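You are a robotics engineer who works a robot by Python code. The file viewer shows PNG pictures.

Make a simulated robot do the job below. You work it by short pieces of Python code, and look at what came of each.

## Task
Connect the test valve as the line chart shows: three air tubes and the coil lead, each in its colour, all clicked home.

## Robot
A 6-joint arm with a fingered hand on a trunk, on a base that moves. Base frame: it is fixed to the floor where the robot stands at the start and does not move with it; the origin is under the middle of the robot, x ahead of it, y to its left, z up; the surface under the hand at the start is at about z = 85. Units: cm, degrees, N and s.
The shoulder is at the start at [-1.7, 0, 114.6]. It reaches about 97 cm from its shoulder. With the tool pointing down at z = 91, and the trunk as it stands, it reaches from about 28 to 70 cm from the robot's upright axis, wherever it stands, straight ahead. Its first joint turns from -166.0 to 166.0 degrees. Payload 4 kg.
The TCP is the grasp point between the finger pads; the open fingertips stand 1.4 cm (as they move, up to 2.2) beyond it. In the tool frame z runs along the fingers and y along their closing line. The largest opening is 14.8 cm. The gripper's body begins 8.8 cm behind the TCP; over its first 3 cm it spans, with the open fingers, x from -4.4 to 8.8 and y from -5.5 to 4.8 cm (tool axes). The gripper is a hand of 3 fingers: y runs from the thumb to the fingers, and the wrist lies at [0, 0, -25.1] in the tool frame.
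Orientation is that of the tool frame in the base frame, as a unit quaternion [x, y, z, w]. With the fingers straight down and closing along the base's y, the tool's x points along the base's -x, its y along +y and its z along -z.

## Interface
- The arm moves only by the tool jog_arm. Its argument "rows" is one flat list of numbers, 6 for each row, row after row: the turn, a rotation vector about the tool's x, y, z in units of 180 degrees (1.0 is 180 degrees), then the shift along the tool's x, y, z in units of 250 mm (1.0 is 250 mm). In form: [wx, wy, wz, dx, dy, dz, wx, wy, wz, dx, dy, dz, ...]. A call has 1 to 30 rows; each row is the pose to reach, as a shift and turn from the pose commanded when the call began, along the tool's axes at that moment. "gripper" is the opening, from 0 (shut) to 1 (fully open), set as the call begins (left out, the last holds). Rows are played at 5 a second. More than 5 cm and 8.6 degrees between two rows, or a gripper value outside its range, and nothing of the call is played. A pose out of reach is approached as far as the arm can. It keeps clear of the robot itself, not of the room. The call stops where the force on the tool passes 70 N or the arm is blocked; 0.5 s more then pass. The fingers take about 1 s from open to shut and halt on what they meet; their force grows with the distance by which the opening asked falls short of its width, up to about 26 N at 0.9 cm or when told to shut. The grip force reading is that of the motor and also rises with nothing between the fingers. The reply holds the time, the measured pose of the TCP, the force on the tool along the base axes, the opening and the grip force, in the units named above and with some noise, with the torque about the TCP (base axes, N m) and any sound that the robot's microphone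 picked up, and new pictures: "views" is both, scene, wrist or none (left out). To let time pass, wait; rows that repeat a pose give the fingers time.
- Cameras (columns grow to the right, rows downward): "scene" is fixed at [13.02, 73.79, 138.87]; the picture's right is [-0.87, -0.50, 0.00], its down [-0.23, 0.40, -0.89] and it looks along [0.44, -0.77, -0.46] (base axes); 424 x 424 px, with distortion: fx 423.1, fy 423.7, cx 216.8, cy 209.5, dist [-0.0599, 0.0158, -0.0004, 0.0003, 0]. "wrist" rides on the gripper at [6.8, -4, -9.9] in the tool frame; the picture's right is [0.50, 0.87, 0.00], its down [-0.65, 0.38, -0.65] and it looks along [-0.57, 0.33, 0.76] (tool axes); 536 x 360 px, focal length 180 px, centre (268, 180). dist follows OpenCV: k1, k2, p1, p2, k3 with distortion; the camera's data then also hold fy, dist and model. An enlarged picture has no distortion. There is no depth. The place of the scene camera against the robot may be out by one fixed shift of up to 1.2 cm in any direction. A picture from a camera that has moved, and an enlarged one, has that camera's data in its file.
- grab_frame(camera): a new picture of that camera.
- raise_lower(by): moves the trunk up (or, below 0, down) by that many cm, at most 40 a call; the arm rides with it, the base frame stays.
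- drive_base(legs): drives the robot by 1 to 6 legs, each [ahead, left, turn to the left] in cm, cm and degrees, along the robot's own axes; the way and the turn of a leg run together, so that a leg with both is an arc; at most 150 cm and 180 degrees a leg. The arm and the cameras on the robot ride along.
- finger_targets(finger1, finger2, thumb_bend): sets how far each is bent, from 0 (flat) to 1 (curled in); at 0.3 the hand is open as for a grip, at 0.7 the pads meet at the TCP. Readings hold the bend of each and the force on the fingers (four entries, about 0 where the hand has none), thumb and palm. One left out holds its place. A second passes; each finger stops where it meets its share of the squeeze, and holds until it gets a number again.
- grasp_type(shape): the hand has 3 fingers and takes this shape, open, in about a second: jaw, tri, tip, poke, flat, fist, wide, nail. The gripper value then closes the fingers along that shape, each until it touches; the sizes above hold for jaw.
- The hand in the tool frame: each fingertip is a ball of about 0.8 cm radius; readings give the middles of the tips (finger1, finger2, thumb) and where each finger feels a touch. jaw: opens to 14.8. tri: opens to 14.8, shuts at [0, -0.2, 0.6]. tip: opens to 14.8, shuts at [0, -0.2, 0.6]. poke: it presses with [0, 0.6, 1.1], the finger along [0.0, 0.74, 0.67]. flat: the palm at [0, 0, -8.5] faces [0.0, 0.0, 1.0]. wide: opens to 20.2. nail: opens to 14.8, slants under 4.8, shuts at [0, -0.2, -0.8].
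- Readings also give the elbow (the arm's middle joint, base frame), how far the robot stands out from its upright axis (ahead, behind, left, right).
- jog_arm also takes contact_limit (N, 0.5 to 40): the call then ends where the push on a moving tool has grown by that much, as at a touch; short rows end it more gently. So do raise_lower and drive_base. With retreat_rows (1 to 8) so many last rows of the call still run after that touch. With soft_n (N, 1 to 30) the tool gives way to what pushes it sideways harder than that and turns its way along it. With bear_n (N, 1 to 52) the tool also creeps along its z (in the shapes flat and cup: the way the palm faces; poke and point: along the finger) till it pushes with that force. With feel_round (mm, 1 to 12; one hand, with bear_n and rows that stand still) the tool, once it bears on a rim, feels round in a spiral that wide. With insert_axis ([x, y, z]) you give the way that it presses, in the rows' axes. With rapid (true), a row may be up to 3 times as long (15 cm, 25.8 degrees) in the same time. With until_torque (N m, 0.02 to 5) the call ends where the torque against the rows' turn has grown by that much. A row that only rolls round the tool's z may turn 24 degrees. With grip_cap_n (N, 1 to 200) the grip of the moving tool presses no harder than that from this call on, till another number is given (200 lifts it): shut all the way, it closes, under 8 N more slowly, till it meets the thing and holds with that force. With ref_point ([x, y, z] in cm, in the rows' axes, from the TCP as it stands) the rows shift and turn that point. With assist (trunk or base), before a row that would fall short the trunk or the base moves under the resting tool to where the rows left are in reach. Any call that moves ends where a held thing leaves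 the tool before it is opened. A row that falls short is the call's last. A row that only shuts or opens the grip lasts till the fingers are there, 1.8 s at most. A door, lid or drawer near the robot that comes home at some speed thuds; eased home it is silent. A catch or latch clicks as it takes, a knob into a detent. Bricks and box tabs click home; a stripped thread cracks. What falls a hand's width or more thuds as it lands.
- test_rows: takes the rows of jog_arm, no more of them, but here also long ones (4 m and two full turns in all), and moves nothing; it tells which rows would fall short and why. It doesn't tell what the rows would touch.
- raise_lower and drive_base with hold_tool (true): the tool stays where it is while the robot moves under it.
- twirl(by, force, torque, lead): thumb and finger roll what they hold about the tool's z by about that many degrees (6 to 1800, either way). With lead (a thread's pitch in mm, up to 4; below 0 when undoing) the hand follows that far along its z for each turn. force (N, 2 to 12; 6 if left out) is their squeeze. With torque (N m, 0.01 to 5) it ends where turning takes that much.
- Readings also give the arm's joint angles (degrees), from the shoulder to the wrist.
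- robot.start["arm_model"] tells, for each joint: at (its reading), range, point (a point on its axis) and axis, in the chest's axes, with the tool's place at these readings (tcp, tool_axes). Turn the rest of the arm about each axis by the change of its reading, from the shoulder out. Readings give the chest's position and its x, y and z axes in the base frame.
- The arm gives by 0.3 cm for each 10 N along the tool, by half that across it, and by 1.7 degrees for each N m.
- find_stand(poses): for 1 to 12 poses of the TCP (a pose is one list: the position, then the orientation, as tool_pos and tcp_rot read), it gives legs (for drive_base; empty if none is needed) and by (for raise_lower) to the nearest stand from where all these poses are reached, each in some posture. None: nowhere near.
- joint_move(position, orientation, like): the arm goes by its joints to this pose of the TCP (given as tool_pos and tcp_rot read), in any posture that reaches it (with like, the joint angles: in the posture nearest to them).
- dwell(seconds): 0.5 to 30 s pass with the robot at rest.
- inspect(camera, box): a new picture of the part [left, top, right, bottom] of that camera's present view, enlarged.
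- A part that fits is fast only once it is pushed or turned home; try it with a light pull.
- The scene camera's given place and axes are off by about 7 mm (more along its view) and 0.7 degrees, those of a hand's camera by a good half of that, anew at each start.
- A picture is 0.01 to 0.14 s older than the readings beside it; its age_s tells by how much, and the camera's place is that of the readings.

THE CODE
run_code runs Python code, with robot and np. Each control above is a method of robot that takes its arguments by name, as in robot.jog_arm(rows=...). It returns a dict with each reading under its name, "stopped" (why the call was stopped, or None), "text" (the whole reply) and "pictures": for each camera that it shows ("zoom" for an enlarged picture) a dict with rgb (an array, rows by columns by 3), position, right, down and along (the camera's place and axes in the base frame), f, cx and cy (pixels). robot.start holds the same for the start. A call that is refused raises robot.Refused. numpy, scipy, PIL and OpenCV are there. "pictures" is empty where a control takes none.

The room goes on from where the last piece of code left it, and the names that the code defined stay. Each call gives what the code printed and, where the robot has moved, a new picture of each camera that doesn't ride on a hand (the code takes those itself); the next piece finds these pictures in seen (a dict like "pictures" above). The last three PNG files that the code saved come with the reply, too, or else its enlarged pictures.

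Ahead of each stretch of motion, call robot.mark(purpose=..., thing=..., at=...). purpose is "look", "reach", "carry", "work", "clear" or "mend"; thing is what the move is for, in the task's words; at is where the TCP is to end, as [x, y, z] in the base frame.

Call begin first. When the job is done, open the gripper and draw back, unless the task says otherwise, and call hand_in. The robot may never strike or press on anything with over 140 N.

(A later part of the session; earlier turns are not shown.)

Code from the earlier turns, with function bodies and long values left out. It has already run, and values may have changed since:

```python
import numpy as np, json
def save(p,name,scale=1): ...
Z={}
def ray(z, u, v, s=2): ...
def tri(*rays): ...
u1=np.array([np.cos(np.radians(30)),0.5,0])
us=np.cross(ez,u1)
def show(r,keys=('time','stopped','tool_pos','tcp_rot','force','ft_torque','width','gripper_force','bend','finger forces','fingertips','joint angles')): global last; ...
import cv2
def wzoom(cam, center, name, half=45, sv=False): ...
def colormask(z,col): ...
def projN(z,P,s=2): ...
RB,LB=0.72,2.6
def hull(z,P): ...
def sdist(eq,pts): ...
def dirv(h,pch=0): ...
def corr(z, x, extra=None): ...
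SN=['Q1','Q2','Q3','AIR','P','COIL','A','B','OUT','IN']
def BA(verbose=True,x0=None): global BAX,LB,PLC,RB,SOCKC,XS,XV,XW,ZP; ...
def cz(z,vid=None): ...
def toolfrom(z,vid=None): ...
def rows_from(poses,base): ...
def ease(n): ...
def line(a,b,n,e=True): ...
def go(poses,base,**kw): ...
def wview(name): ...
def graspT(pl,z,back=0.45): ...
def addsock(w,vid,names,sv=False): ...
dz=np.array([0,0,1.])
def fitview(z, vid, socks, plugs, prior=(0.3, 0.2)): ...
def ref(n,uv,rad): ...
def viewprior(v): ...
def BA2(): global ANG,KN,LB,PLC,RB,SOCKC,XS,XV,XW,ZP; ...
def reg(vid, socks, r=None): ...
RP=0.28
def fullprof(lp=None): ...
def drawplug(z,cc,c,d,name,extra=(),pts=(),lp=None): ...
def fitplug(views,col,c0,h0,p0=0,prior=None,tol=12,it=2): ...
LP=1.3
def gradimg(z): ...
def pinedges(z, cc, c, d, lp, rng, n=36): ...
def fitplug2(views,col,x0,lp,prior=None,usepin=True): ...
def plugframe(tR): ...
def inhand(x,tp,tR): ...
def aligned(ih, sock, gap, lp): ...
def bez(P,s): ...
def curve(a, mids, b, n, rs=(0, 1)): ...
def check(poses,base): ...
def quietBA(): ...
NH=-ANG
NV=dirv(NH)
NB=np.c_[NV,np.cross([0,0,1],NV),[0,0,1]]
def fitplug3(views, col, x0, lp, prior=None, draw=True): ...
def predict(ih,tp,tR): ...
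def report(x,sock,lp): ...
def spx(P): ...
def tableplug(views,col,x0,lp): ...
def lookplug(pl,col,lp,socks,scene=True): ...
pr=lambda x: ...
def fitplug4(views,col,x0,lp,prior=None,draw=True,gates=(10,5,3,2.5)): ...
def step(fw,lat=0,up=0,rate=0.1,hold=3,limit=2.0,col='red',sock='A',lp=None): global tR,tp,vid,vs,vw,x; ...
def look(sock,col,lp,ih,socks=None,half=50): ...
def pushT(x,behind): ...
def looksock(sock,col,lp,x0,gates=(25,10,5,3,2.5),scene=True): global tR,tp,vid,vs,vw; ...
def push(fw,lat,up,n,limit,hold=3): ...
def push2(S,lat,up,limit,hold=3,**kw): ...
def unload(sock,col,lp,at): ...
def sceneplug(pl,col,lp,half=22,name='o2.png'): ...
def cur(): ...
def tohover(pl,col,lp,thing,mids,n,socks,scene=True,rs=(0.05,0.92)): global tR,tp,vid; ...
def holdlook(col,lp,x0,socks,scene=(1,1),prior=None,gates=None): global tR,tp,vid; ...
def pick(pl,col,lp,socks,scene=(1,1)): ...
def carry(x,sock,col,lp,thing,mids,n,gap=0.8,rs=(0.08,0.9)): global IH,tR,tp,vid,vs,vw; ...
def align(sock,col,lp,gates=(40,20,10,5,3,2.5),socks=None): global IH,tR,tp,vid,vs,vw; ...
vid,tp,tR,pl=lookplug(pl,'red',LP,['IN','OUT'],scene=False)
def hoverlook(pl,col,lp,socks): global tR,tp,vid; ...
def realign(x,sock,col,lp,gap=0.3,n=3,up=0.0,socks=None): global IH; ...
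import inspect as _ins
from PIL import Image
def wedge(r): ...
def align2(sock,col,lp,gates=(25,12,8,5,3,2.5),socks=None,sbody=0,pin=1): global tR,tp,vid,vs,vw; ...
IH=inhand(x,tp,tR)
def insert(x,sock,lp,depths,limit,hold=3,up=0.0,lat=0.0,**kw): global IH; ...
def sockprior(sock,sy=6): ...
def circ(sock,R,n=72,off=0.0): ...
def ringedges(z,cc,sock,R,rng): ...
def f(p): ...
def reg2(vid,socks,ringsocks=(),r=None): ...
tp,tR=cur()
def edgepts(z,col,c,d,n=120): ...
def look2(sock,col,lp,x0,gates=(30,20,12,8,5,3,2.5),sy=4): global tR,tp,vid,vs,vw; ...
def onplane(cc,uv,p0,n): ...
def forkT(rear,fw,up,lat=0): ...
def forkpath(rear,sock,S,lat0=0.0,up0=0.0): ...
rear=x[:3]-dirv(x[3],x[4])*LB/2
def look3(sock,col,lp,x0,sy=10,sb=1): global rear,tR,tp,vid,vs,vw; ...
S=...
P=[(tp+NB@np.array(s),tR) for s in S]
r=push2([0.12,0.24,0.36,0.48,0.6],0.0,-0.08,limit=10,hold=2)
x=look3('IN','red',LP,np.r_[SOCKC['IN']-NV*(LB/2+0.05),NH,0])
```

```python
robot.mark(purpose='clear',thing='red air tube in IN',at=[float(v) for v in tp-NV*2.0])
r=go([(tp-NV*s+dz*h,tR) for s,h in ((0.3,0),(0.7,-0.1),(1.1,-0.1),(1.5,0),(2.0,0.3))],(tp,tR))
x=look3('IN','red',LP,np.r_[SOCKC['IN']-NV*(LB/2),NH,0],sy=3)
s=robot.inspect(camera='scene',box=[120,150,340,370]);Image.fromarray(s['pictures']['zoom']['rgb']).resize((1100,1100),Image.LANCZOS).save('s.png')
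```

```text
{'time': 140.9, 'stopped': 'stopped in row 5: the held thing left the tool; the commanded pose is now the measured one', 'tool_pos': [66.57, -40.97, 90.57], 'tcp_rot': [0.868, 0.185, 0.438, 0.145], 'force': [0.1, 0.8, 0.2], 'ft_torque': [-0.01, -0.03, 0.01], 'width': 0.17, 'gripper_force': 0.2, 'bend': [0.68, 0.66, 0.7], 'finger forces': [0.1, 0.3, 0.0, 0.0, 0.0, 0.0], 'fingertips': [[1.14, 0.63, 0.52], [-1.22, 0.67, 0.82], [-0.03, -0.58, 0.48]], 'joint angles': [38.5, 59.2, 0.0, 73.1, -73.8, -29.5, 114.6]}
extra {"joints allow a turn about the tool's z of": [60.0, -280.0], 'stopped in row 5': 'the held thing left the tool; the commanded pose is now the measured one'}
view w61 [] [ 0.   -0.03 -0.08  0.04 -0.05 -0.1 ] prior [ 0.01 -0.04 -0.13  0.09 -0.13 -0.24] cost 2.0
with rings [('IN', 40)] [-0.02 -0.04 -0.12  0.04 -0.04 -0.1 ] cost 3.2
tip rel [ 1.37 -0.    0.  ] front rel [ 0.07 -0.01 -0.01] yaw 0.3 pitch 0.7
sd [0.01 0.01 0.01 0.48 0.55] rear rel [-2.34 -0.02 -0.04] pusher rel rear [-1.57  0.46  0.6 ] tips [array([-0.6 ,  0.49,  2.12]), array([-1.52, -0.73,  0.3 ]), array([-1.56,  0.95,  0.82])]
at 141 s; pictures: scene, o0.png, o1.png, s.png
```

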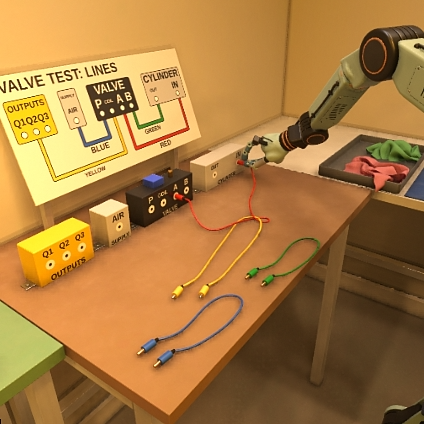

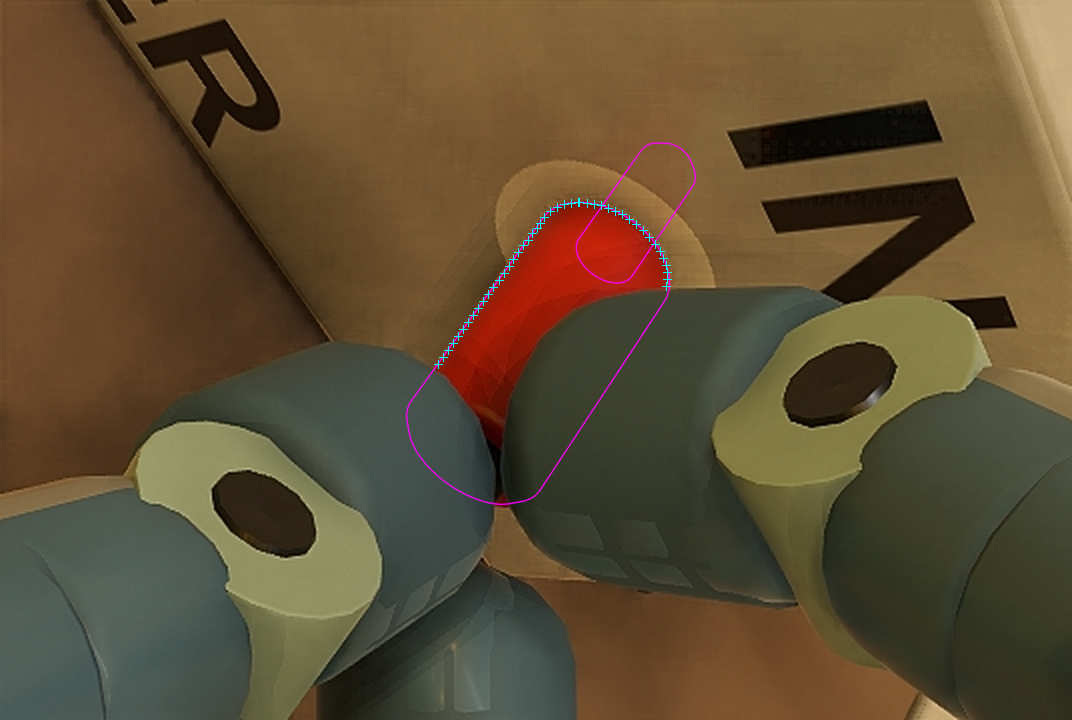

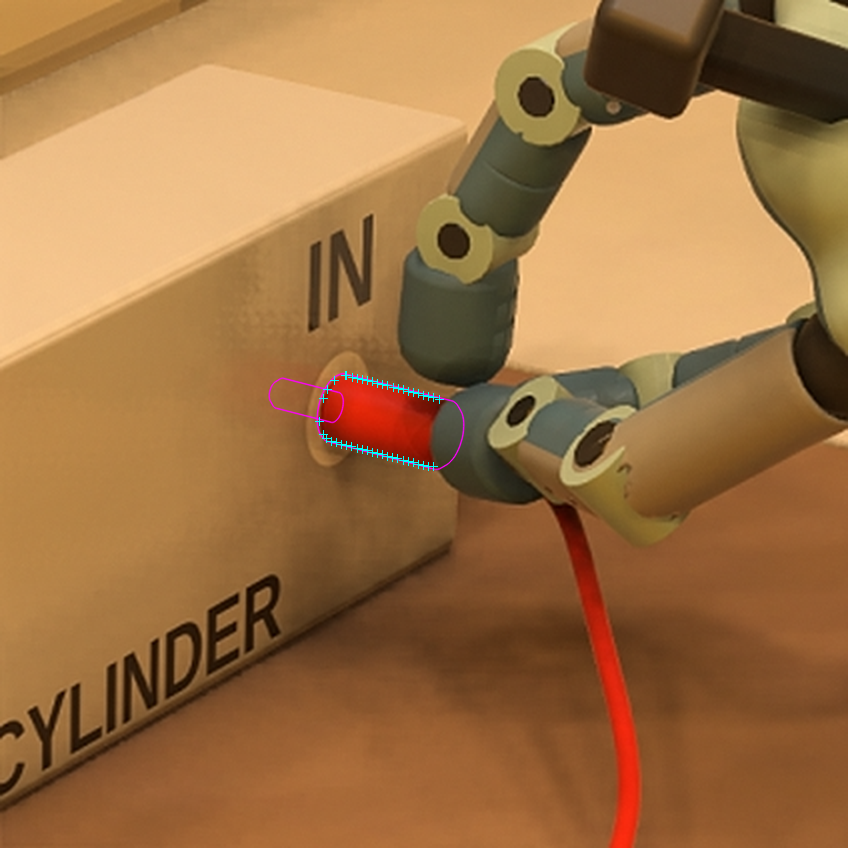

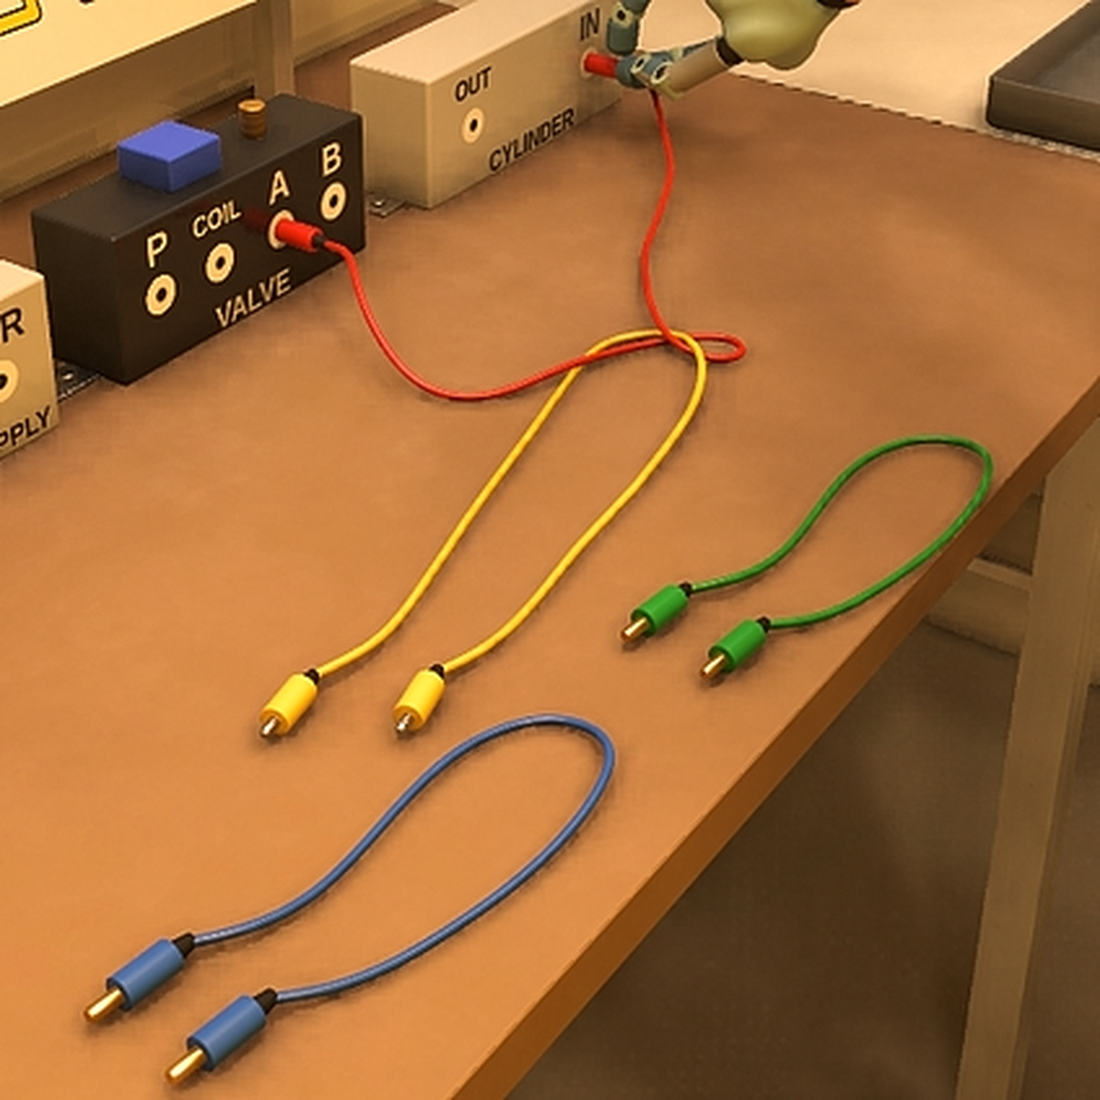

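```python
print(PLC)
y1=sceneplug(np.array([52.6,19.6,93.]),'yel',0.8,half=16,name='o0.png')
y2=sceneplug(np.array([48.8,19.6,93.]),'yel',0.8,half=16,name='o1.png')
z=wzoom('scene',spx(SOCKC['COIL']),'t',half=22);save(z,'s.png',2)
```

```text
{'b1': array([49.21, 33.43, 79.02]), 'b2': array([45.35, 34.15, 78.88]), 'g1': array([42.94,  6.15, 79.48]), 'g2': array([39.07,  6.84, 79.57]), 'r1': array([64.03, 23.41, 58.17]), 'r2': array([60.66, 25.47, 58.53]), 'y1': array([52.97, 20.39, 92.88]), 'y2': array([49.  , 20.18, 93.09]), 'r1b': array([ 71.28, -10.78, -24.29])}
yel [54.65 18.42 85.72 95.3  -0.01] [0.01 0.07 0.01 0.22 0.1 ]
yel [47.33 16.62 85.72 99.05 -0.  ] [ 3.98 24.96  0.01  0.24  0.1 ]
at 141 s; pictures: o0.png, o1.png, s.png
```

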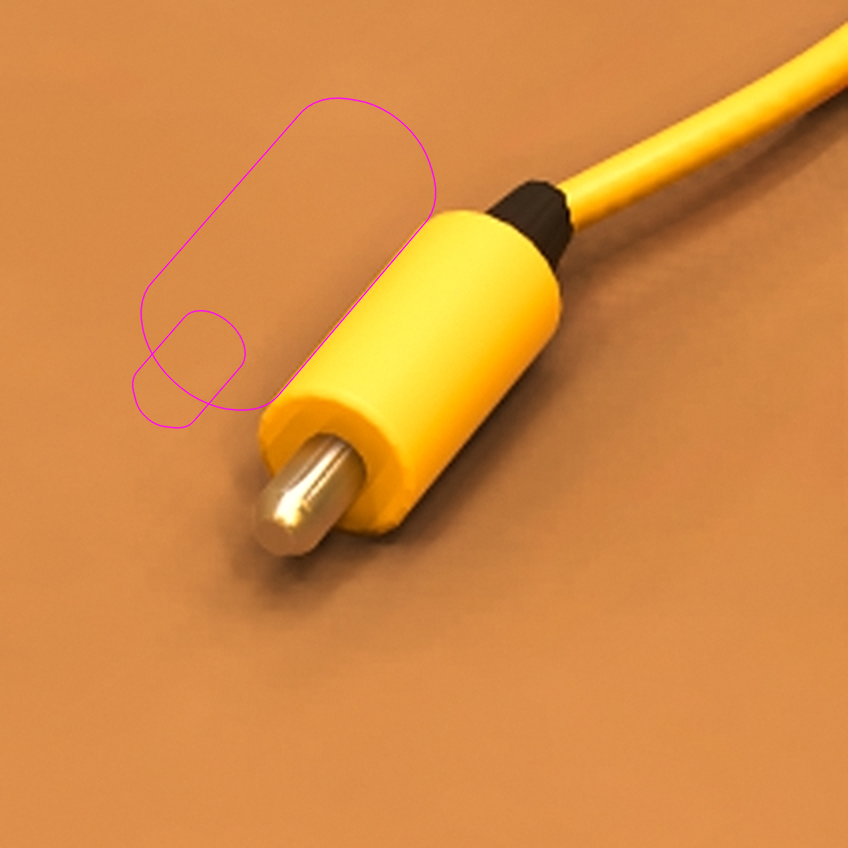

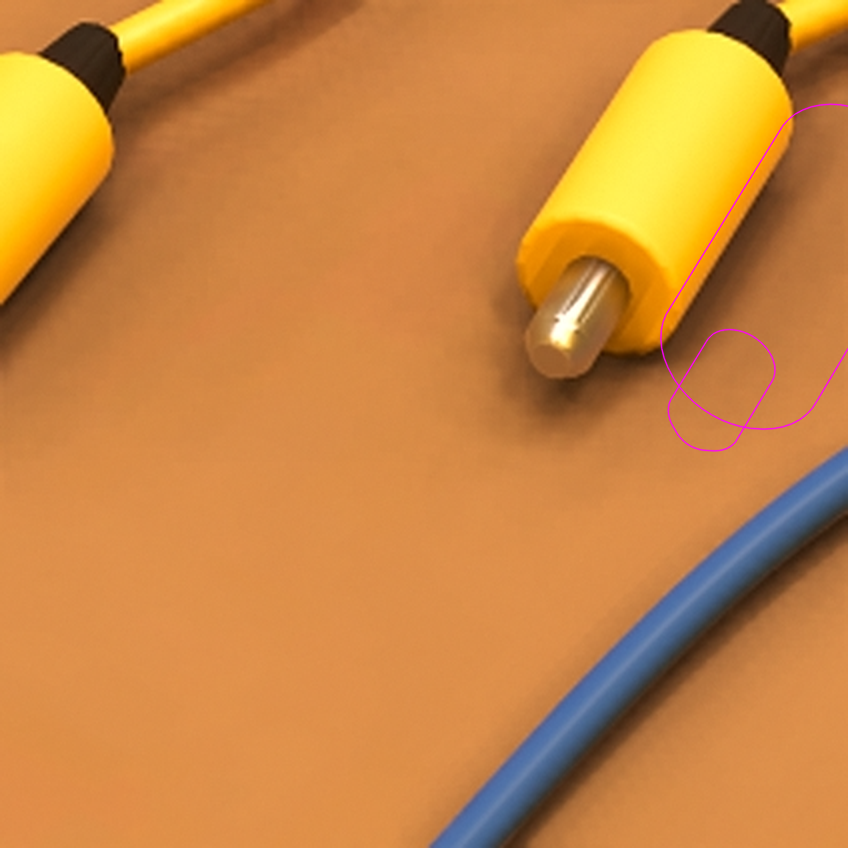

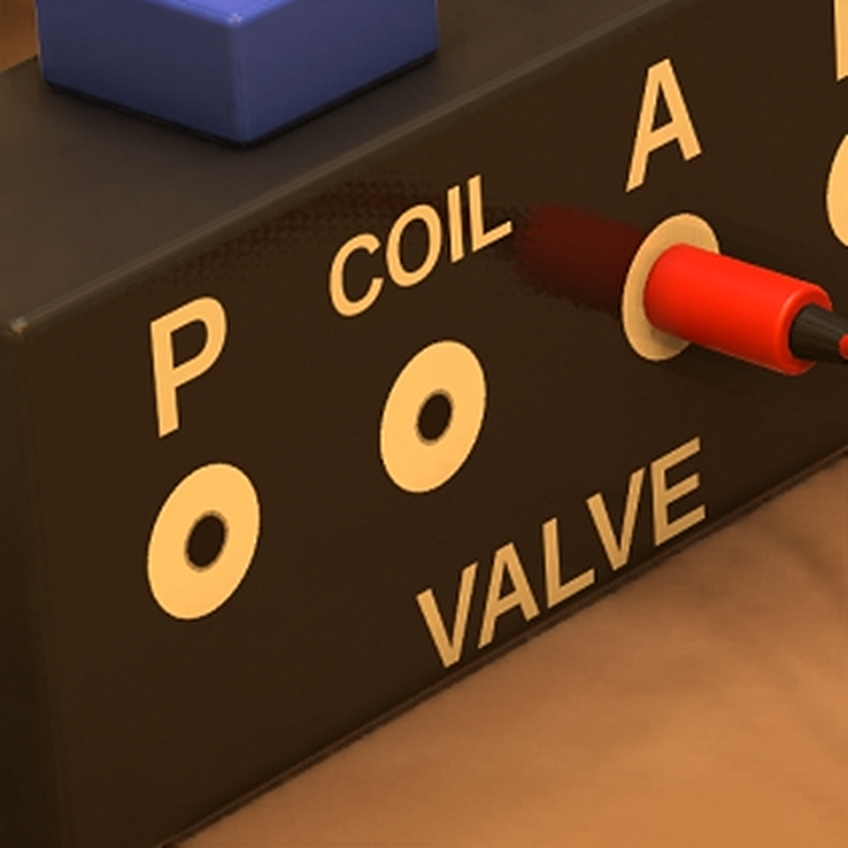

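```python
def blobinit(z,cc,col,c):
    m=colormask(z,col);scale=2*cc['f']/((c-cc['position'])@cc['along']);k=int(0.75*scale)|1
    mo=cv2.morphologyEx(cv2.morphologyEx(m,cv2.MORPH_CLOSE,np.ones((7,7),np.uint8)),cv2.MORPH_OPEN,cv2.getStructuringElement(cv2.MORPH_ELLIPSE,(k,k)))
    n,lab,st,cen=cv2.connectedComponentsWithStats(mo);u=projN(cc,[c])[0]
    i=min(range(1,n),key=lambda i:np.linalg.norm(cen[i]-u));o,d=ray(cc,*cen[i]);return o+d*(ZP-o[2])/d[2]
def sceneplug2(pl,col,lp,half=22,name='o2.png',pin=0,heads=(0,)):
    c=np.r_[pl[:2],ZP];zs=wzoom('scene',spx(c),'t',half=half*1.5);c=blobinit(zs,cz(zs),col,c)
    zs=wzoom('scene',spx(c),'t',half=half);cc=cz(zs)
    x,sd=fitplug4([(zs,cc,1,pin)],col,np.r_[c,pl[2],0],lp,prior=lambda x:np.array([(x[2]-ZP)/0.01,x[4]/0.1]),draw=False,gates=(60,30,16,8,5,3))
    drawplug(zs,cc,x[:3],dirv(x[3],x[4]),name,lp=lp);print(col,x,sd);return np.array([x[0],x[1],x[3]])
print(RP)
y1=sceneplug2(np.array([52.6,19.,95.]),'yel',1.1,half=14,name='o0.png')
y2=sceneplug2(np.array([48.5,17.,98.]),'yel',1.1,half=14,name='o1.png')
```

```text
0.28
yel [53.06 19.12 85.72 95.25 -0.01] [0.01 0.01 0.01 0.15 0.1 ]
yel [48.71 16.37 85.72 98.84  0.  ] [0.01 0.01 0.01 0.14 0.1 ]
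at 141 s; pictures: o0.png, o1.png
```

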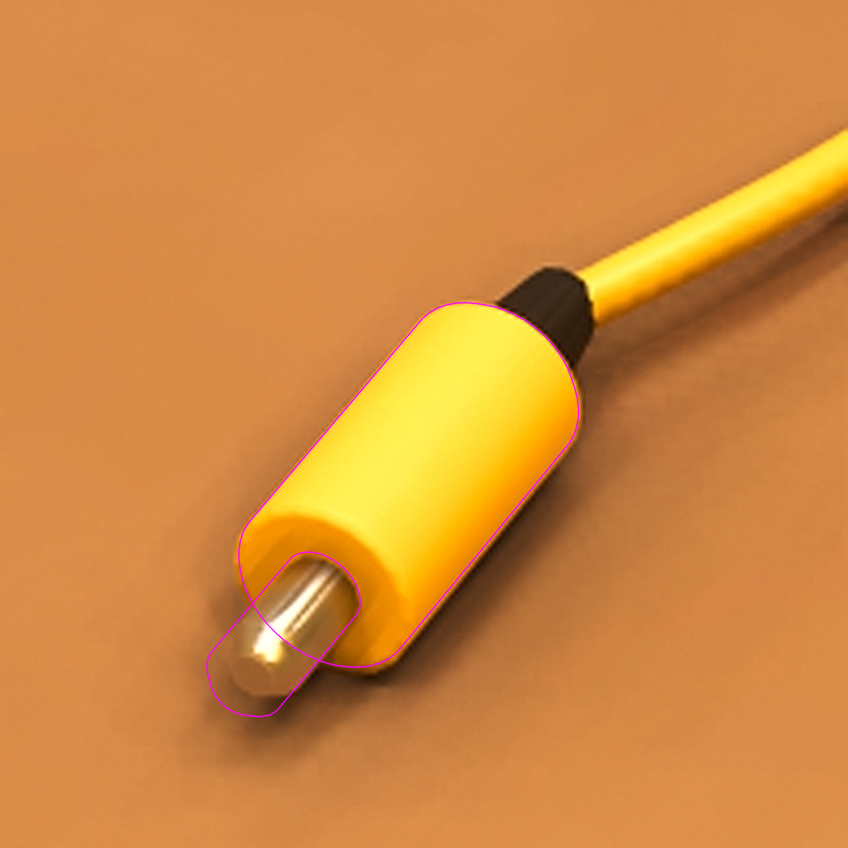

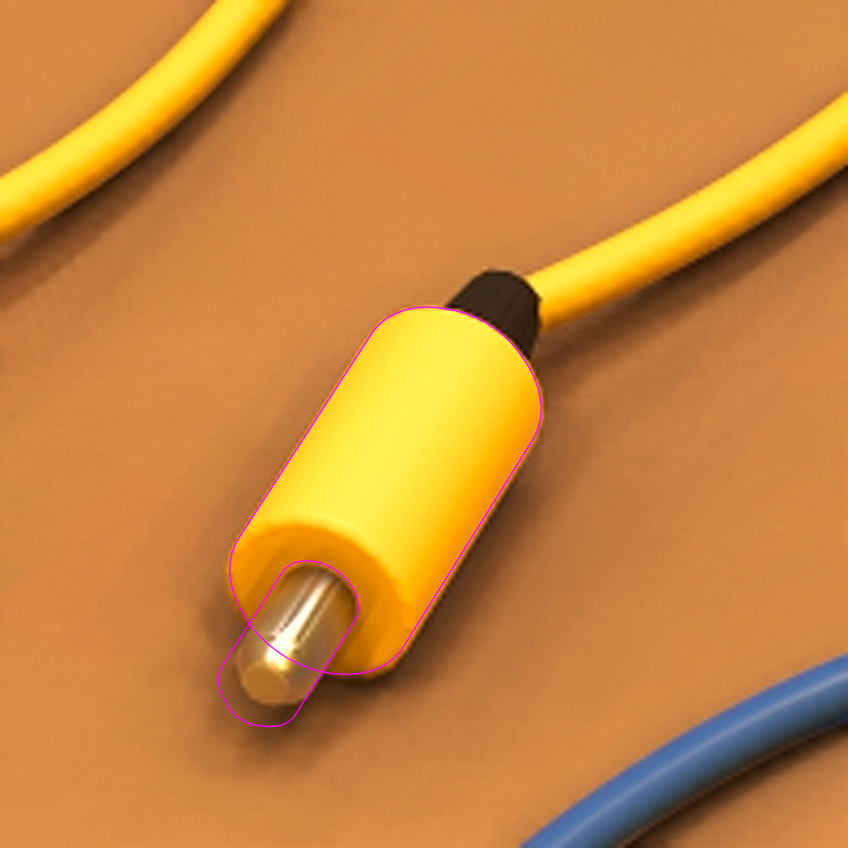

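```python
t57,R57=toolfrom(Z['w57'],'w57');B=plugframe(R57);cs=cz(Z['w57s'])
for uv in [(470,263),(553,118),(470,370)]:
    p=onplane(cs,uv,t57+B[:,1]*(0.75 if uv[1]<300 else 0),B[:,1]);q=R57.T@(p-t57);print(uv,'r',round(q@u1,2),'z',round(q[2],2))
p,e=tri(ray(cz(Z['w57p'],'w57'),186,447),ray(cs,530,452));print('thumb disc',R57.T@(p-t57),e,B.T@(p-t57))
def fingerpts(rt):
    # tip, first and second knuckle of a finger (radius, z) for a tip radius rt
    return None
print(us)
```

```text
(470, 263) r 2.95 z -0.79
(553, 118) r 4.49 z -3.79
(470, 370) r 1.28 z 0.84
thumb disc [ 0.79 -2.24 -1.2 ] [0.02, 0.02] [-1.24  2.33  0.33]
[-0.5   0.87  0.  ]
at 141 s; pictures: none, as the robot has not moved
```

```python
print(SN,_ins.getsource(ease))
def tohover2(pl,col,lp,thing,mids,n,rs=(0.05,0.92),back=0.5,dry=False):
    T=graspT(pl,ZP+0.3+2.0,back=back);a=cur()
    poses=curve(a,[a[0]+np.array(m) for m in mids[:-1]]+[T[0]+np.array(mids[-1])],T,n,rs=rs);check(poses,a)
    print('path',np.array([p[0] for p in poses[1::3]]).round(0).tolist(),'max step',max(np.linalg.norm(p[0]-q[0]) for p,q in zip(poses,poses[1:])))
    if dry: return
    robot.mark(purpose='reach',thing=thing,at=[float(v) for v in T[0]-dz*2.0])
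    return go(poses,a,gripper=0.135)
tohover2(y1,'yel',0.92,'yellow coil lead, first plug',[(-7,0.5,9),(0,-5,13)],26,dry=True)
```

```text
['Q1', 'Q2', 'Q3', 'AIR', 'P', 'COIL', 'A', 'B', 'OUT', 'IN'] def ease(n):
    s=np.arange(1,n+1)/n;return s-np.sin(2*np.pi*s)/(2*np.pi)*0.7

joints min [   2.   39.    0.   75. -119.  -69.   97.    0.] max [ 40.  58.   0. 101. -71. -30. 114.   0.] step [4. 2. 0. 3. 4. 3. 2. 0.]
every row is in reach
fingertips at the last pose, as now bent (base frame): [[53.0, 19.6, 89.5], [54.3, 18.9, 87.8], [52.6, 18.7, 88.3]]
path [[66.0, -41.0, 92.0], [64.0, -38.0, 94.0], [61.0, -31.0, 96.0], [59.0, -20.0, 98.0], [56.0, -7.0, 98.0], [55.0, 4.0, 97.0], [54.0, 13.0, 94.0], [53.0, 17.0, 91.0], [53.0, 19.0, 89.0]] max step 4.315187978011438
at 141 s; pictures: scene
```

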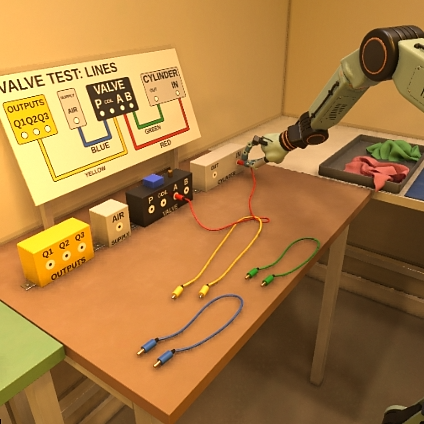

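```python
r=tohover2(y1,'yel',0.92,'yellow coil lead, first plug',[(-7,0.5,9),(0,-5,13)],26)
LY=0.92;RP=0.25
pl=hoverlook(y1,'yel',LY,['Q1','Q2','Q3','AIR'])
save(Z[vid],'w.png',2)
```

```text
joints min [   2.   39.    0.   75. -119.  -69.   97.    0.] max [ 40.  58.   0. 101. -71. -30. 114.   0.] step [4. 2. 0. 3. 4. 3. 2. 0.]
every row is in reach
fingertips at the last pose, as now bent (base frame): [[53.0, 19.6, 89.5], [54.3, 18.9, 87.8], [52.6, 18.7, 88.3]]
path [[66.0, -41.0, 92.0], [64.0, -38.0, 94.0], [61.0, -31.0, 96.0], [59.0, -20.0, 98.0], [56.0, -7.0, 98.0], [55.0, 4.0, 97.0], [54.0, 13.0, 94.0], [53.0, 17.0, 91.0], [53.0, 19.0, 89.0]] max step 4.315187978011438
{'time': 146.5, 'stopped': None, 'tool_pos': [53.1, 18.59, 88.8], 'tcp_rot': [0.407, 0.787, 0.391, -0.248], 'force': [0.0, 0.0, 0.2], 'ft_torque': [0.03, -0.02, 0.0], 'width': 1.93, 'gripper_force': 0.1, 'bend': [0.65, 0.65, 0.65], 'finger forces': [0.0, 0.0, 0.1, 0.1, 0.0, 0.1], 'fingertips': [[1.47, 0.94, 0.64], [-1.45, 0.9, 0.65], [0.0, -1.79, 0.56]], 'joint angles': [2.0, 54.1, 0.0, 86.2, -115.9, -65.2, 96.8]}
extra {"joints allow a turn about the tool's z of": [70.0, -270.0]}
view w62 ['Q3'] [ 0.1   0.04 -0.13  0.02  0.   -0.07] prior [ 0.13  0.17 -0.22  0.07  0.02 -0.08] cost 2.4
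plug [53.06 19.11 85.72 95.26 -0.01] [0.01 0.01 0.01 0.13 0.1 ]
pinch rel [-0.57  0.04  2.23] tips [array([-0.58, -1.46,  2.14]), array([-0.7 ,  1.59,  2.1 ])] hand axes [[1.0, 0.001, -0.002], [-0.001, 1.0, 0.004], [0.002, -0.004, 1.0]]
at 146 s; pictures: scene, o0.png, w.png
```

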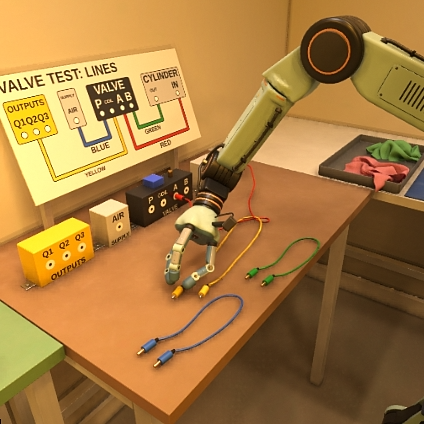

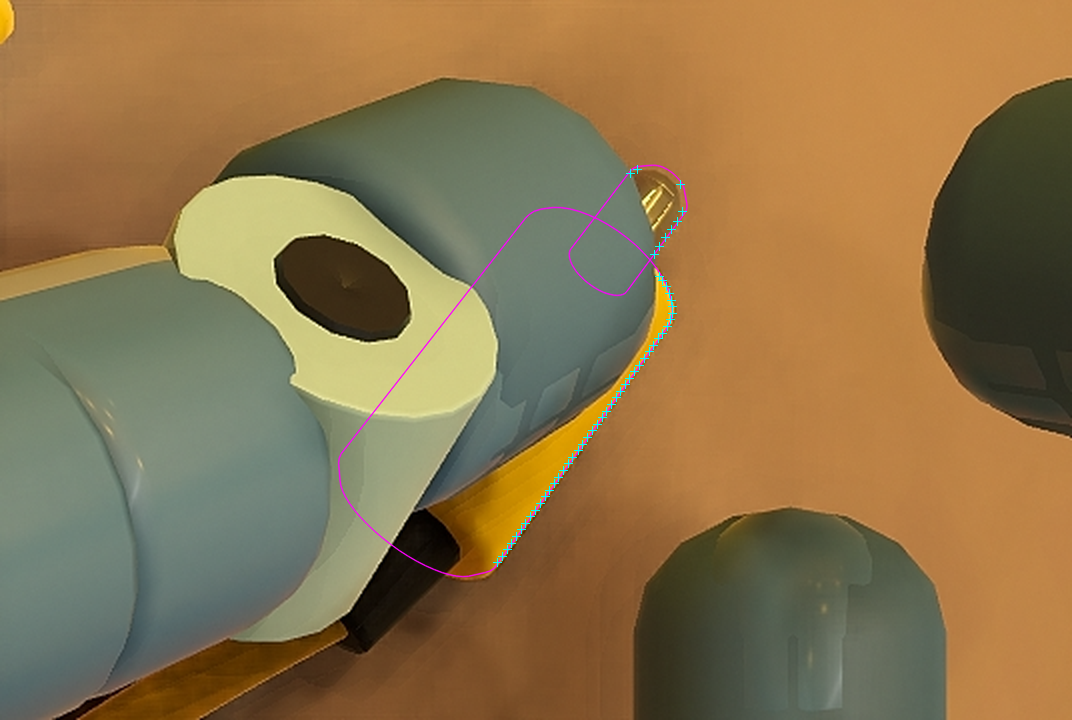

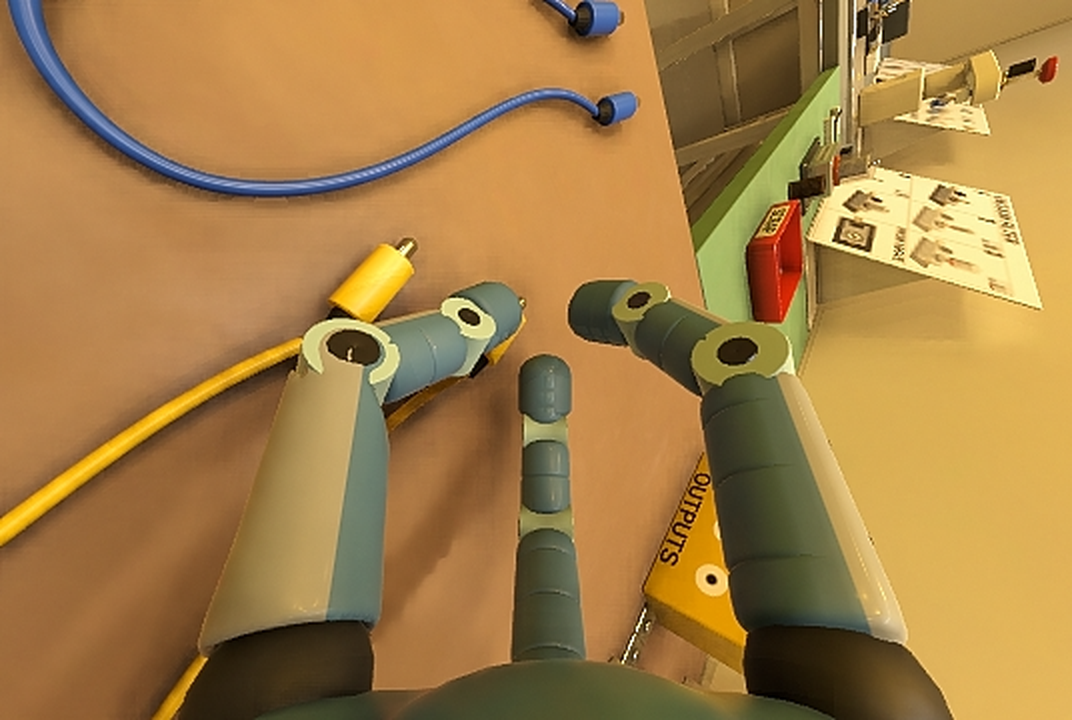

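```python
T=graspT(pl,ZP+0.3,back=0.5)
poses=[(T[0]+dz*h,T[1]) for h in (1.5,1.0,0.55,0.25,0.05,-0.1,-0.22,-0.22,-0.22)]
r=go(poses,(tp,tR),contact_limit=9)
pl2=hoverlook(pl,'yel',LY,['Q1','Q2','Q3','AIR'])
zs=wzoom('scene',spx(np.r_[pl[:2],ZP+1]),'t',half=32);save(zs,'s.png',2)
```

```text
{'time': 148.6, 'stopped': None, 'tool_pos': [53.06, 18.51, 86.88], 'tcp_rot': [0.409, 0.787, 0.388, -0.251], 'force': [-1.0, -0.3, 5.3], 'ft_torque': [0.03, 0.11, -0.02], 'width': 1.95, 'gripper_force': 0.1, 'bend': [0.65, 0.65, 0.65], 'finger forces': [0.0, 0.9, 0.1, 0.0, 5.1, 0.0], 'fingertips': [[1.47, 0.94, 0.64], [-1.45, 0.9, 0.65], [0.02, -1.68, 0.51]], 'joint angles': [1.9, 56.7, 0.0, 84.6, -115.8, -64.8, 96.5]}
extra {'mean force': [-1.56, 0.01, 5.86], 'touch': [None, [-2.16, 0.82, 1.13], [-0.47, -1.81, 1.41]], "joints allow a turn about the tool's z of": [70.0, -260.0]}
view w63 [] [ 0.08  0.01 -0.05 -0.02  0.03  0.02] prior [ 0.12  0.01 -0.08 -0.04  0.07  0.05] cost 0.6
plug [52.91 19.08 85.72 94.13  0.02] [0.01 0.01 0.01 0.14 0.1 ]
pinch rel [-0.5  -0.05  0.25] tips [array([-0.48, -1.55,  0.14]), array([-0.66,  1.41,  0.22])] hand axes [[1.0, -0.019, -0.001], [0.019, 1.0, -0.004], [0.001, 0.004, 1.0]]
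at 149 s; pictures: scene, o0.png, s.png
```

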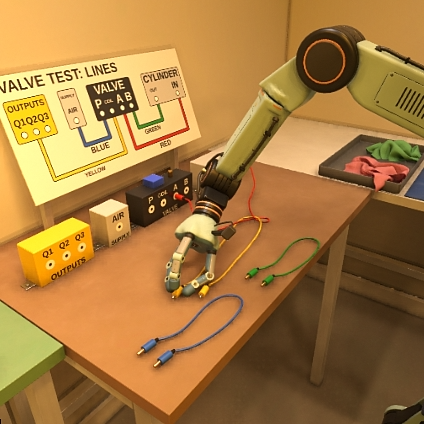

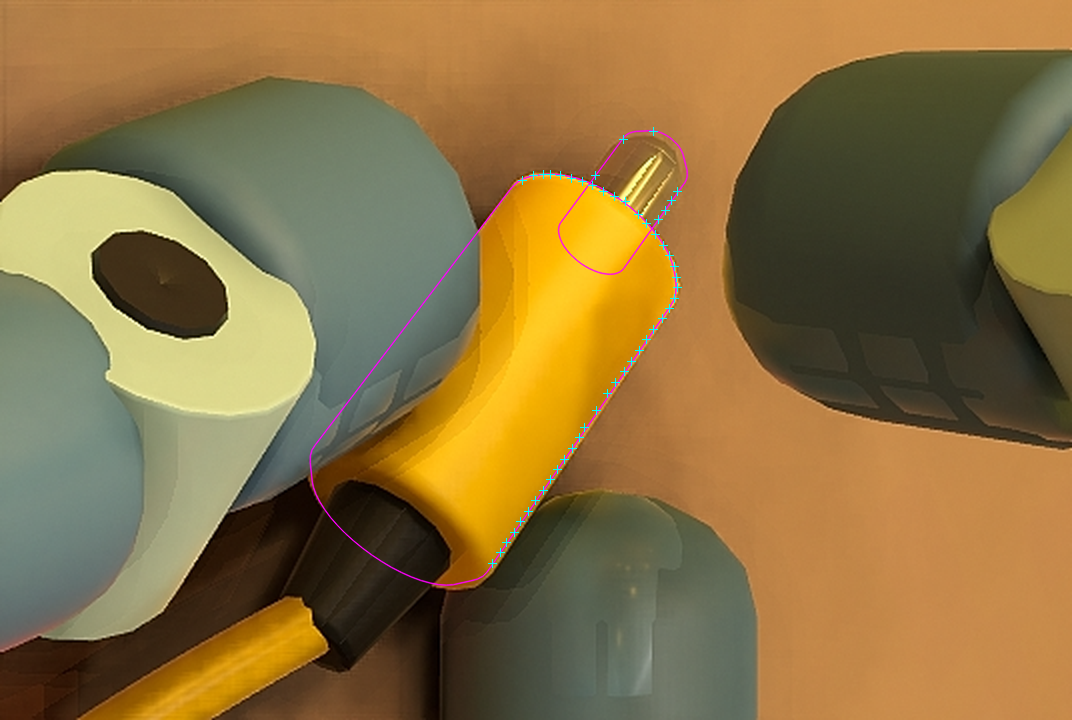

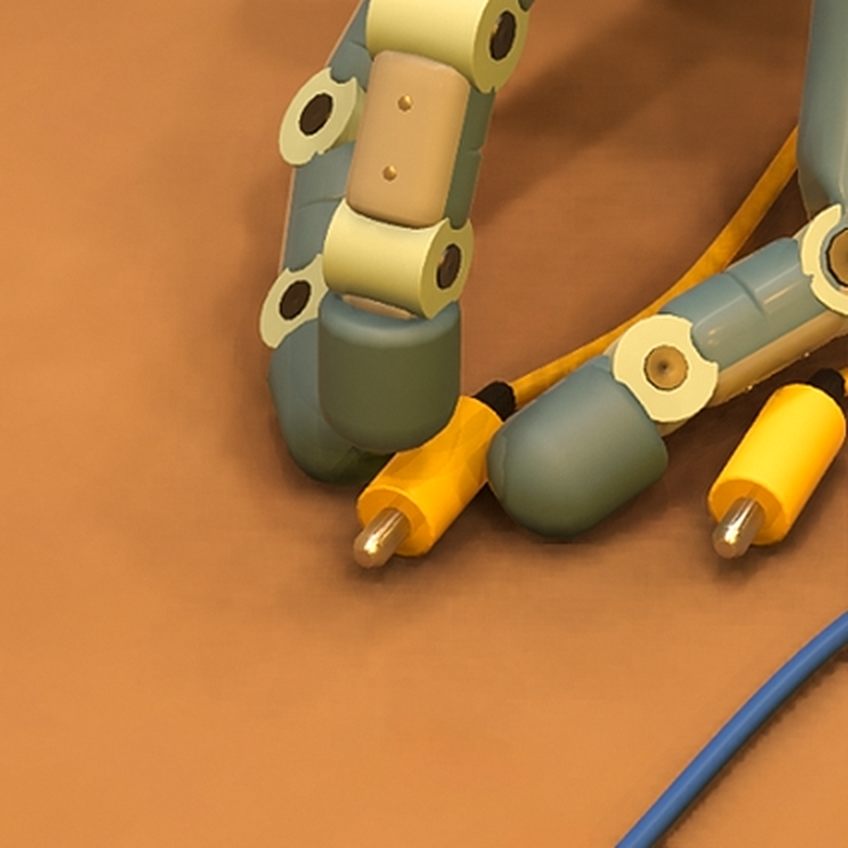

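```python
r=go([(tp,tR)],(tp,tR),gripper=0.045,grip_cap_n=8);print(wedge(r))
r=robot.finger_targets(finger1=0.665);show(r);print(wedge(r))
x0=np.r_[pl2[:2],ZP,pl2[2],0]
x=holdlook('yel',LY,x0,['Q1','Q2','Q3','AIR'],scene=(1,0),prior=lambda x:np.array([(x[2]-ZP-0.05)/0.1,x[4]/3]),gates=(30,16,8,5,3,2.5))
```

```text
{'time': 149.3, 'stopped': None, 'tool_pos': [53.05, 18.56, 86.74], 'tcp_rot': [0.409, 0.787, 0.388, -0.251], 'force': [0.1, -0.3, 3.4], 'ft_torque': [0.02, 0.05, -0.01], 'width': 1.26, 'gripper_force': 8.2, 'bend': [0.69, 0.66, 0.66], 'finger forces': [0.0, 2.4, 0.1, 0.1, 6.0, 0.1], 'fingertips': [[0.99, 0.53, 0.48], [-1.18, 0.85, 0.58], [-0.11, -1.47, 0.46]], 'joint angles': [1.9, 56.9, 0.0, 84.4, -115.8, -64.8, 96.5]}
extra {'mean force': [-1.11, 0.4, 4.73], 'touch': [None, [-0.89, 0.24, 0.63], [-0.43, -1.18, 1.07]], "joints allow a turn about the tool's z of": [70.0, -260.0]}
(21.1, 2.56)
{'time': 150.3, 'stopped': None, 'tool_pos': [53.19, 18.54, 86.58], 'tcp_rot': [0.409, 0.788, 0.386, -0.25], 'force': [-0.8, -0.5, 2.0], 'ft_torque': [-0.03, 0.02, 0.02], 'width': 0.92, 'gripper_force': 7.6, 'bend': [0.66, 0.68, 0.66], 'finger forces': [0.1, 6.3, 0.1, 0.1, 9.0, 0.1], 'fingertips': [[1.38, 0.64, 0.58], [-1.09, 0.89, 0.58], [0.03, -1.31, 0.48]], 'joint angles': [1.8, 56.9, 0.0, 84.4, -115.8, -64.7, 96.4]}
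extra {'mean force': [-0.62, -0.18, 2.29], 'touch': [None, [-0.85, 0.27, 0.52], [-0.38, -0.99, 0.83]]}
(18.9, 2.47)
view w64 [] [ 0.05  0.08 -0.19 -0.12 -0.02  0.04] prior [ 0.09  0.12 -0.3  -0.28 -0.04  0.09] cost 3.9
plug [53.11 19.15 85.7  96.19 -0.23] sd [0.01 0.01 0.01 0.24 0.3 ]
in hand: centre [ 0.67 -0.02 -0.98] yaw 1.0 pitch -0.2 tips rel [array([-0.48, -1.29,  0.24]), array([-0.64,  1.17,  0.19])]
at 150 s; pictures: scene, o0.png, o1.png
```

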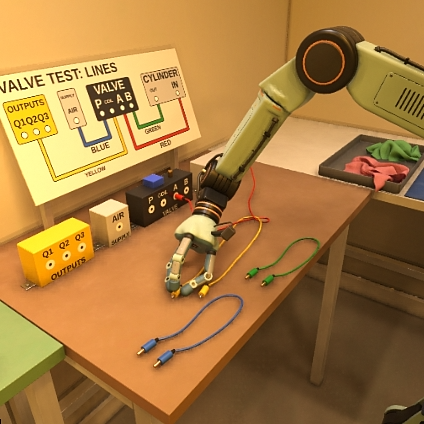

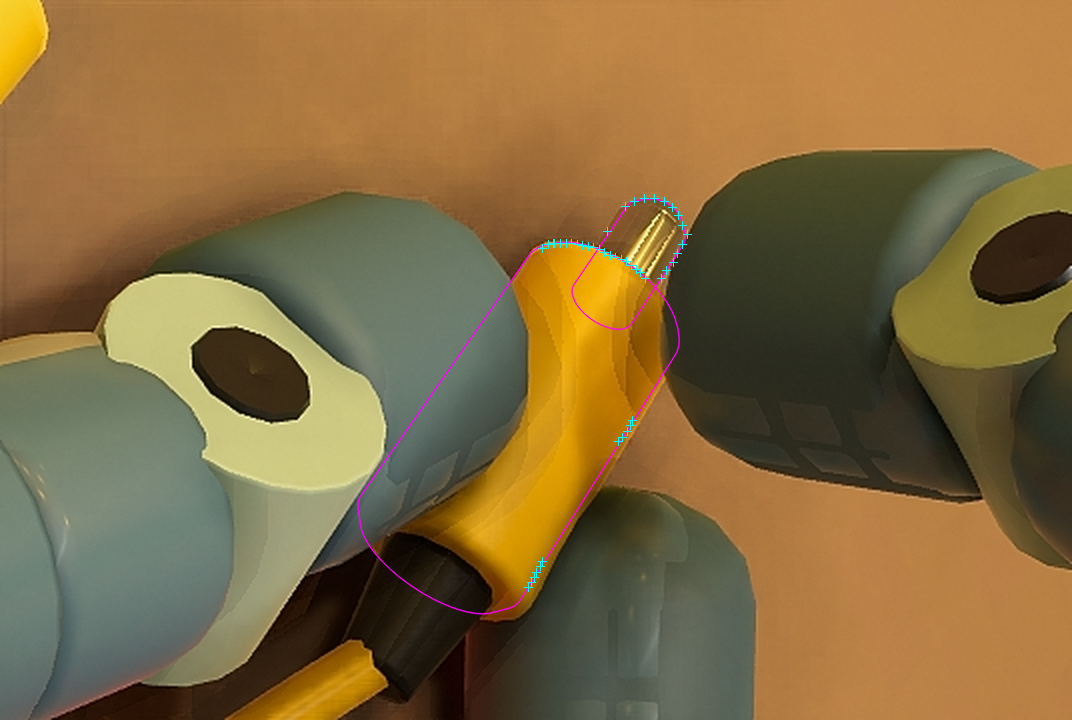

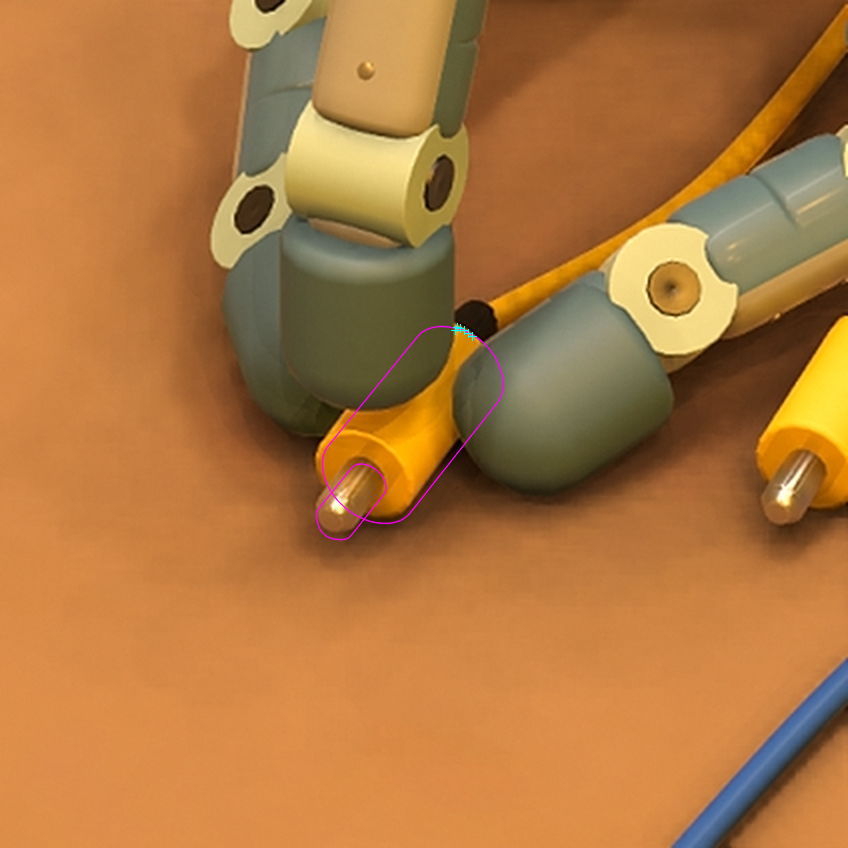

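```python
_cm=colormask
def colormask(z,col):
    if col!='yel': return _cm(z,col)
    a=cv2.resize(np.array(z['rgb']).astype(np.float32),None,fx=2,fy=2,interpolation=cv2.INTER_CUBIC);R_,G_,B_=a[...,0],a[...,1],a[...,2]
    return ((((G_-B_)>112)&(R_>170)&(G_/(R_+1)>0.62))|(((G_-B_)/(G_+B_+1)>0.58)&(R_>120)&(G_/(R_+1)>0.52))).astype(np.uint8)
zw=Z[vid+'p'];zs=Z[vid+'s']
x,sd=fitplug4([(zw,cz(zw,vid),1,1),(zs,cz(zs),1,0)],'yel',x,LY,gates=(16,8,5,3,2.5));B=plugframe(tR);print(x,sd,B.T@(x[:3]-tp))
def carry2(x,sock,col,lp,thing,mids,n,gap=0.6,rs=(0.1,0.9),dry=False):
    global IH
    IH=inhand(x,tp,tR);T=aligned(IH,sock,gap,lp);a=(tp,tR)
    poses=curve(a,[a[0]+np.array(m) for m in mids[:-1]]+[T[0]+NB@np.array(mids[-1])],T,n,rs=rs);check(poses,a)
    print('path',np.array([p[0] for p in poses[1::2]]).round(1).tolist(),'max step',max(np.linalg.norm(p[0]-q[0]) for p,q in zip(poses,poses[1:])))
    if dry: return
    robot.mark(purpose='carry',thing=thing,at=[float(v) for v in T[0]])
    r=go(poses,a);print('wedge',wedge(r));return r
carry2(x,'COIL','yel',LY,'yellow coil lead to COIL',[(0,-1,9),(-10,1.5,2.5)],24,dry=True)
```

```text
[53.14 19.17 85.73 96.55 -2.  ] [0.   0.01 0.01 0.21 0.27] [ 0.69 -0.05 -0.95]
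joints min [   2.   41.    0.   85. -118.  -67.   57.    0.] max [ 11.  56.   0. 113.   7. -30.  99.   0.] step [ 2.  2.  0.  4. 12.  3.  5.  0.]
Traceback (most recent call last):
  File "code99", line 16, in <module>
    carry2(x,'COIL','yel',LY,'yellow coil lead to COIL',[(0,-1,9),(-10,1.5,2.5)],24,dry=True)
    ~~~~~~^^^^^^^^^^^^^^^^^^^^^^^^^^^^^^^^^^^^^^^^^^^^^^^^^^^^^^^^^^^^^^^^^^^^^^^^^^^^^^^^^^^
  File "code99", line 11, in carry2
    poses=curve(a,[a[0]+np.array(m) for m in mids[:-1]]+[T[0]+NB@np.array(mids[-1])],T,n,rs=rs);check(poses,a)
                                                                                                ~~~~~^^^^^^^^^
  File "code22", line 26, in check
    print(robot.test_rows(rows=rows_from(poses,base))['text'])
                               ~~~~~~~~~^^^^^^^^^^^^
  File "code13", line 9, in rows_from
    assert np.linalg.norm(p_-pp)<4.95 and np.degrees(Rot.from_matrix(Rp.T@R_).magnitude())<8.5,(np.linalg.norm(p_-pp),np.degrees(Rot.from_matrix(Rp.T@R_).magnitude()))
           ^^^^^^^^^^^^^^^^^^^^^^^^^^^^^^^^^^^^^^^^^^^^^^^^^^^^^^^^^^^^^^^^^^^^^^^^^^^^^^^^^^^
AssertionError: (np.float64(2.305685099357171), np.float64(8.773230297430997))
at 150 s; pictures: o0.png, o1.png
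```

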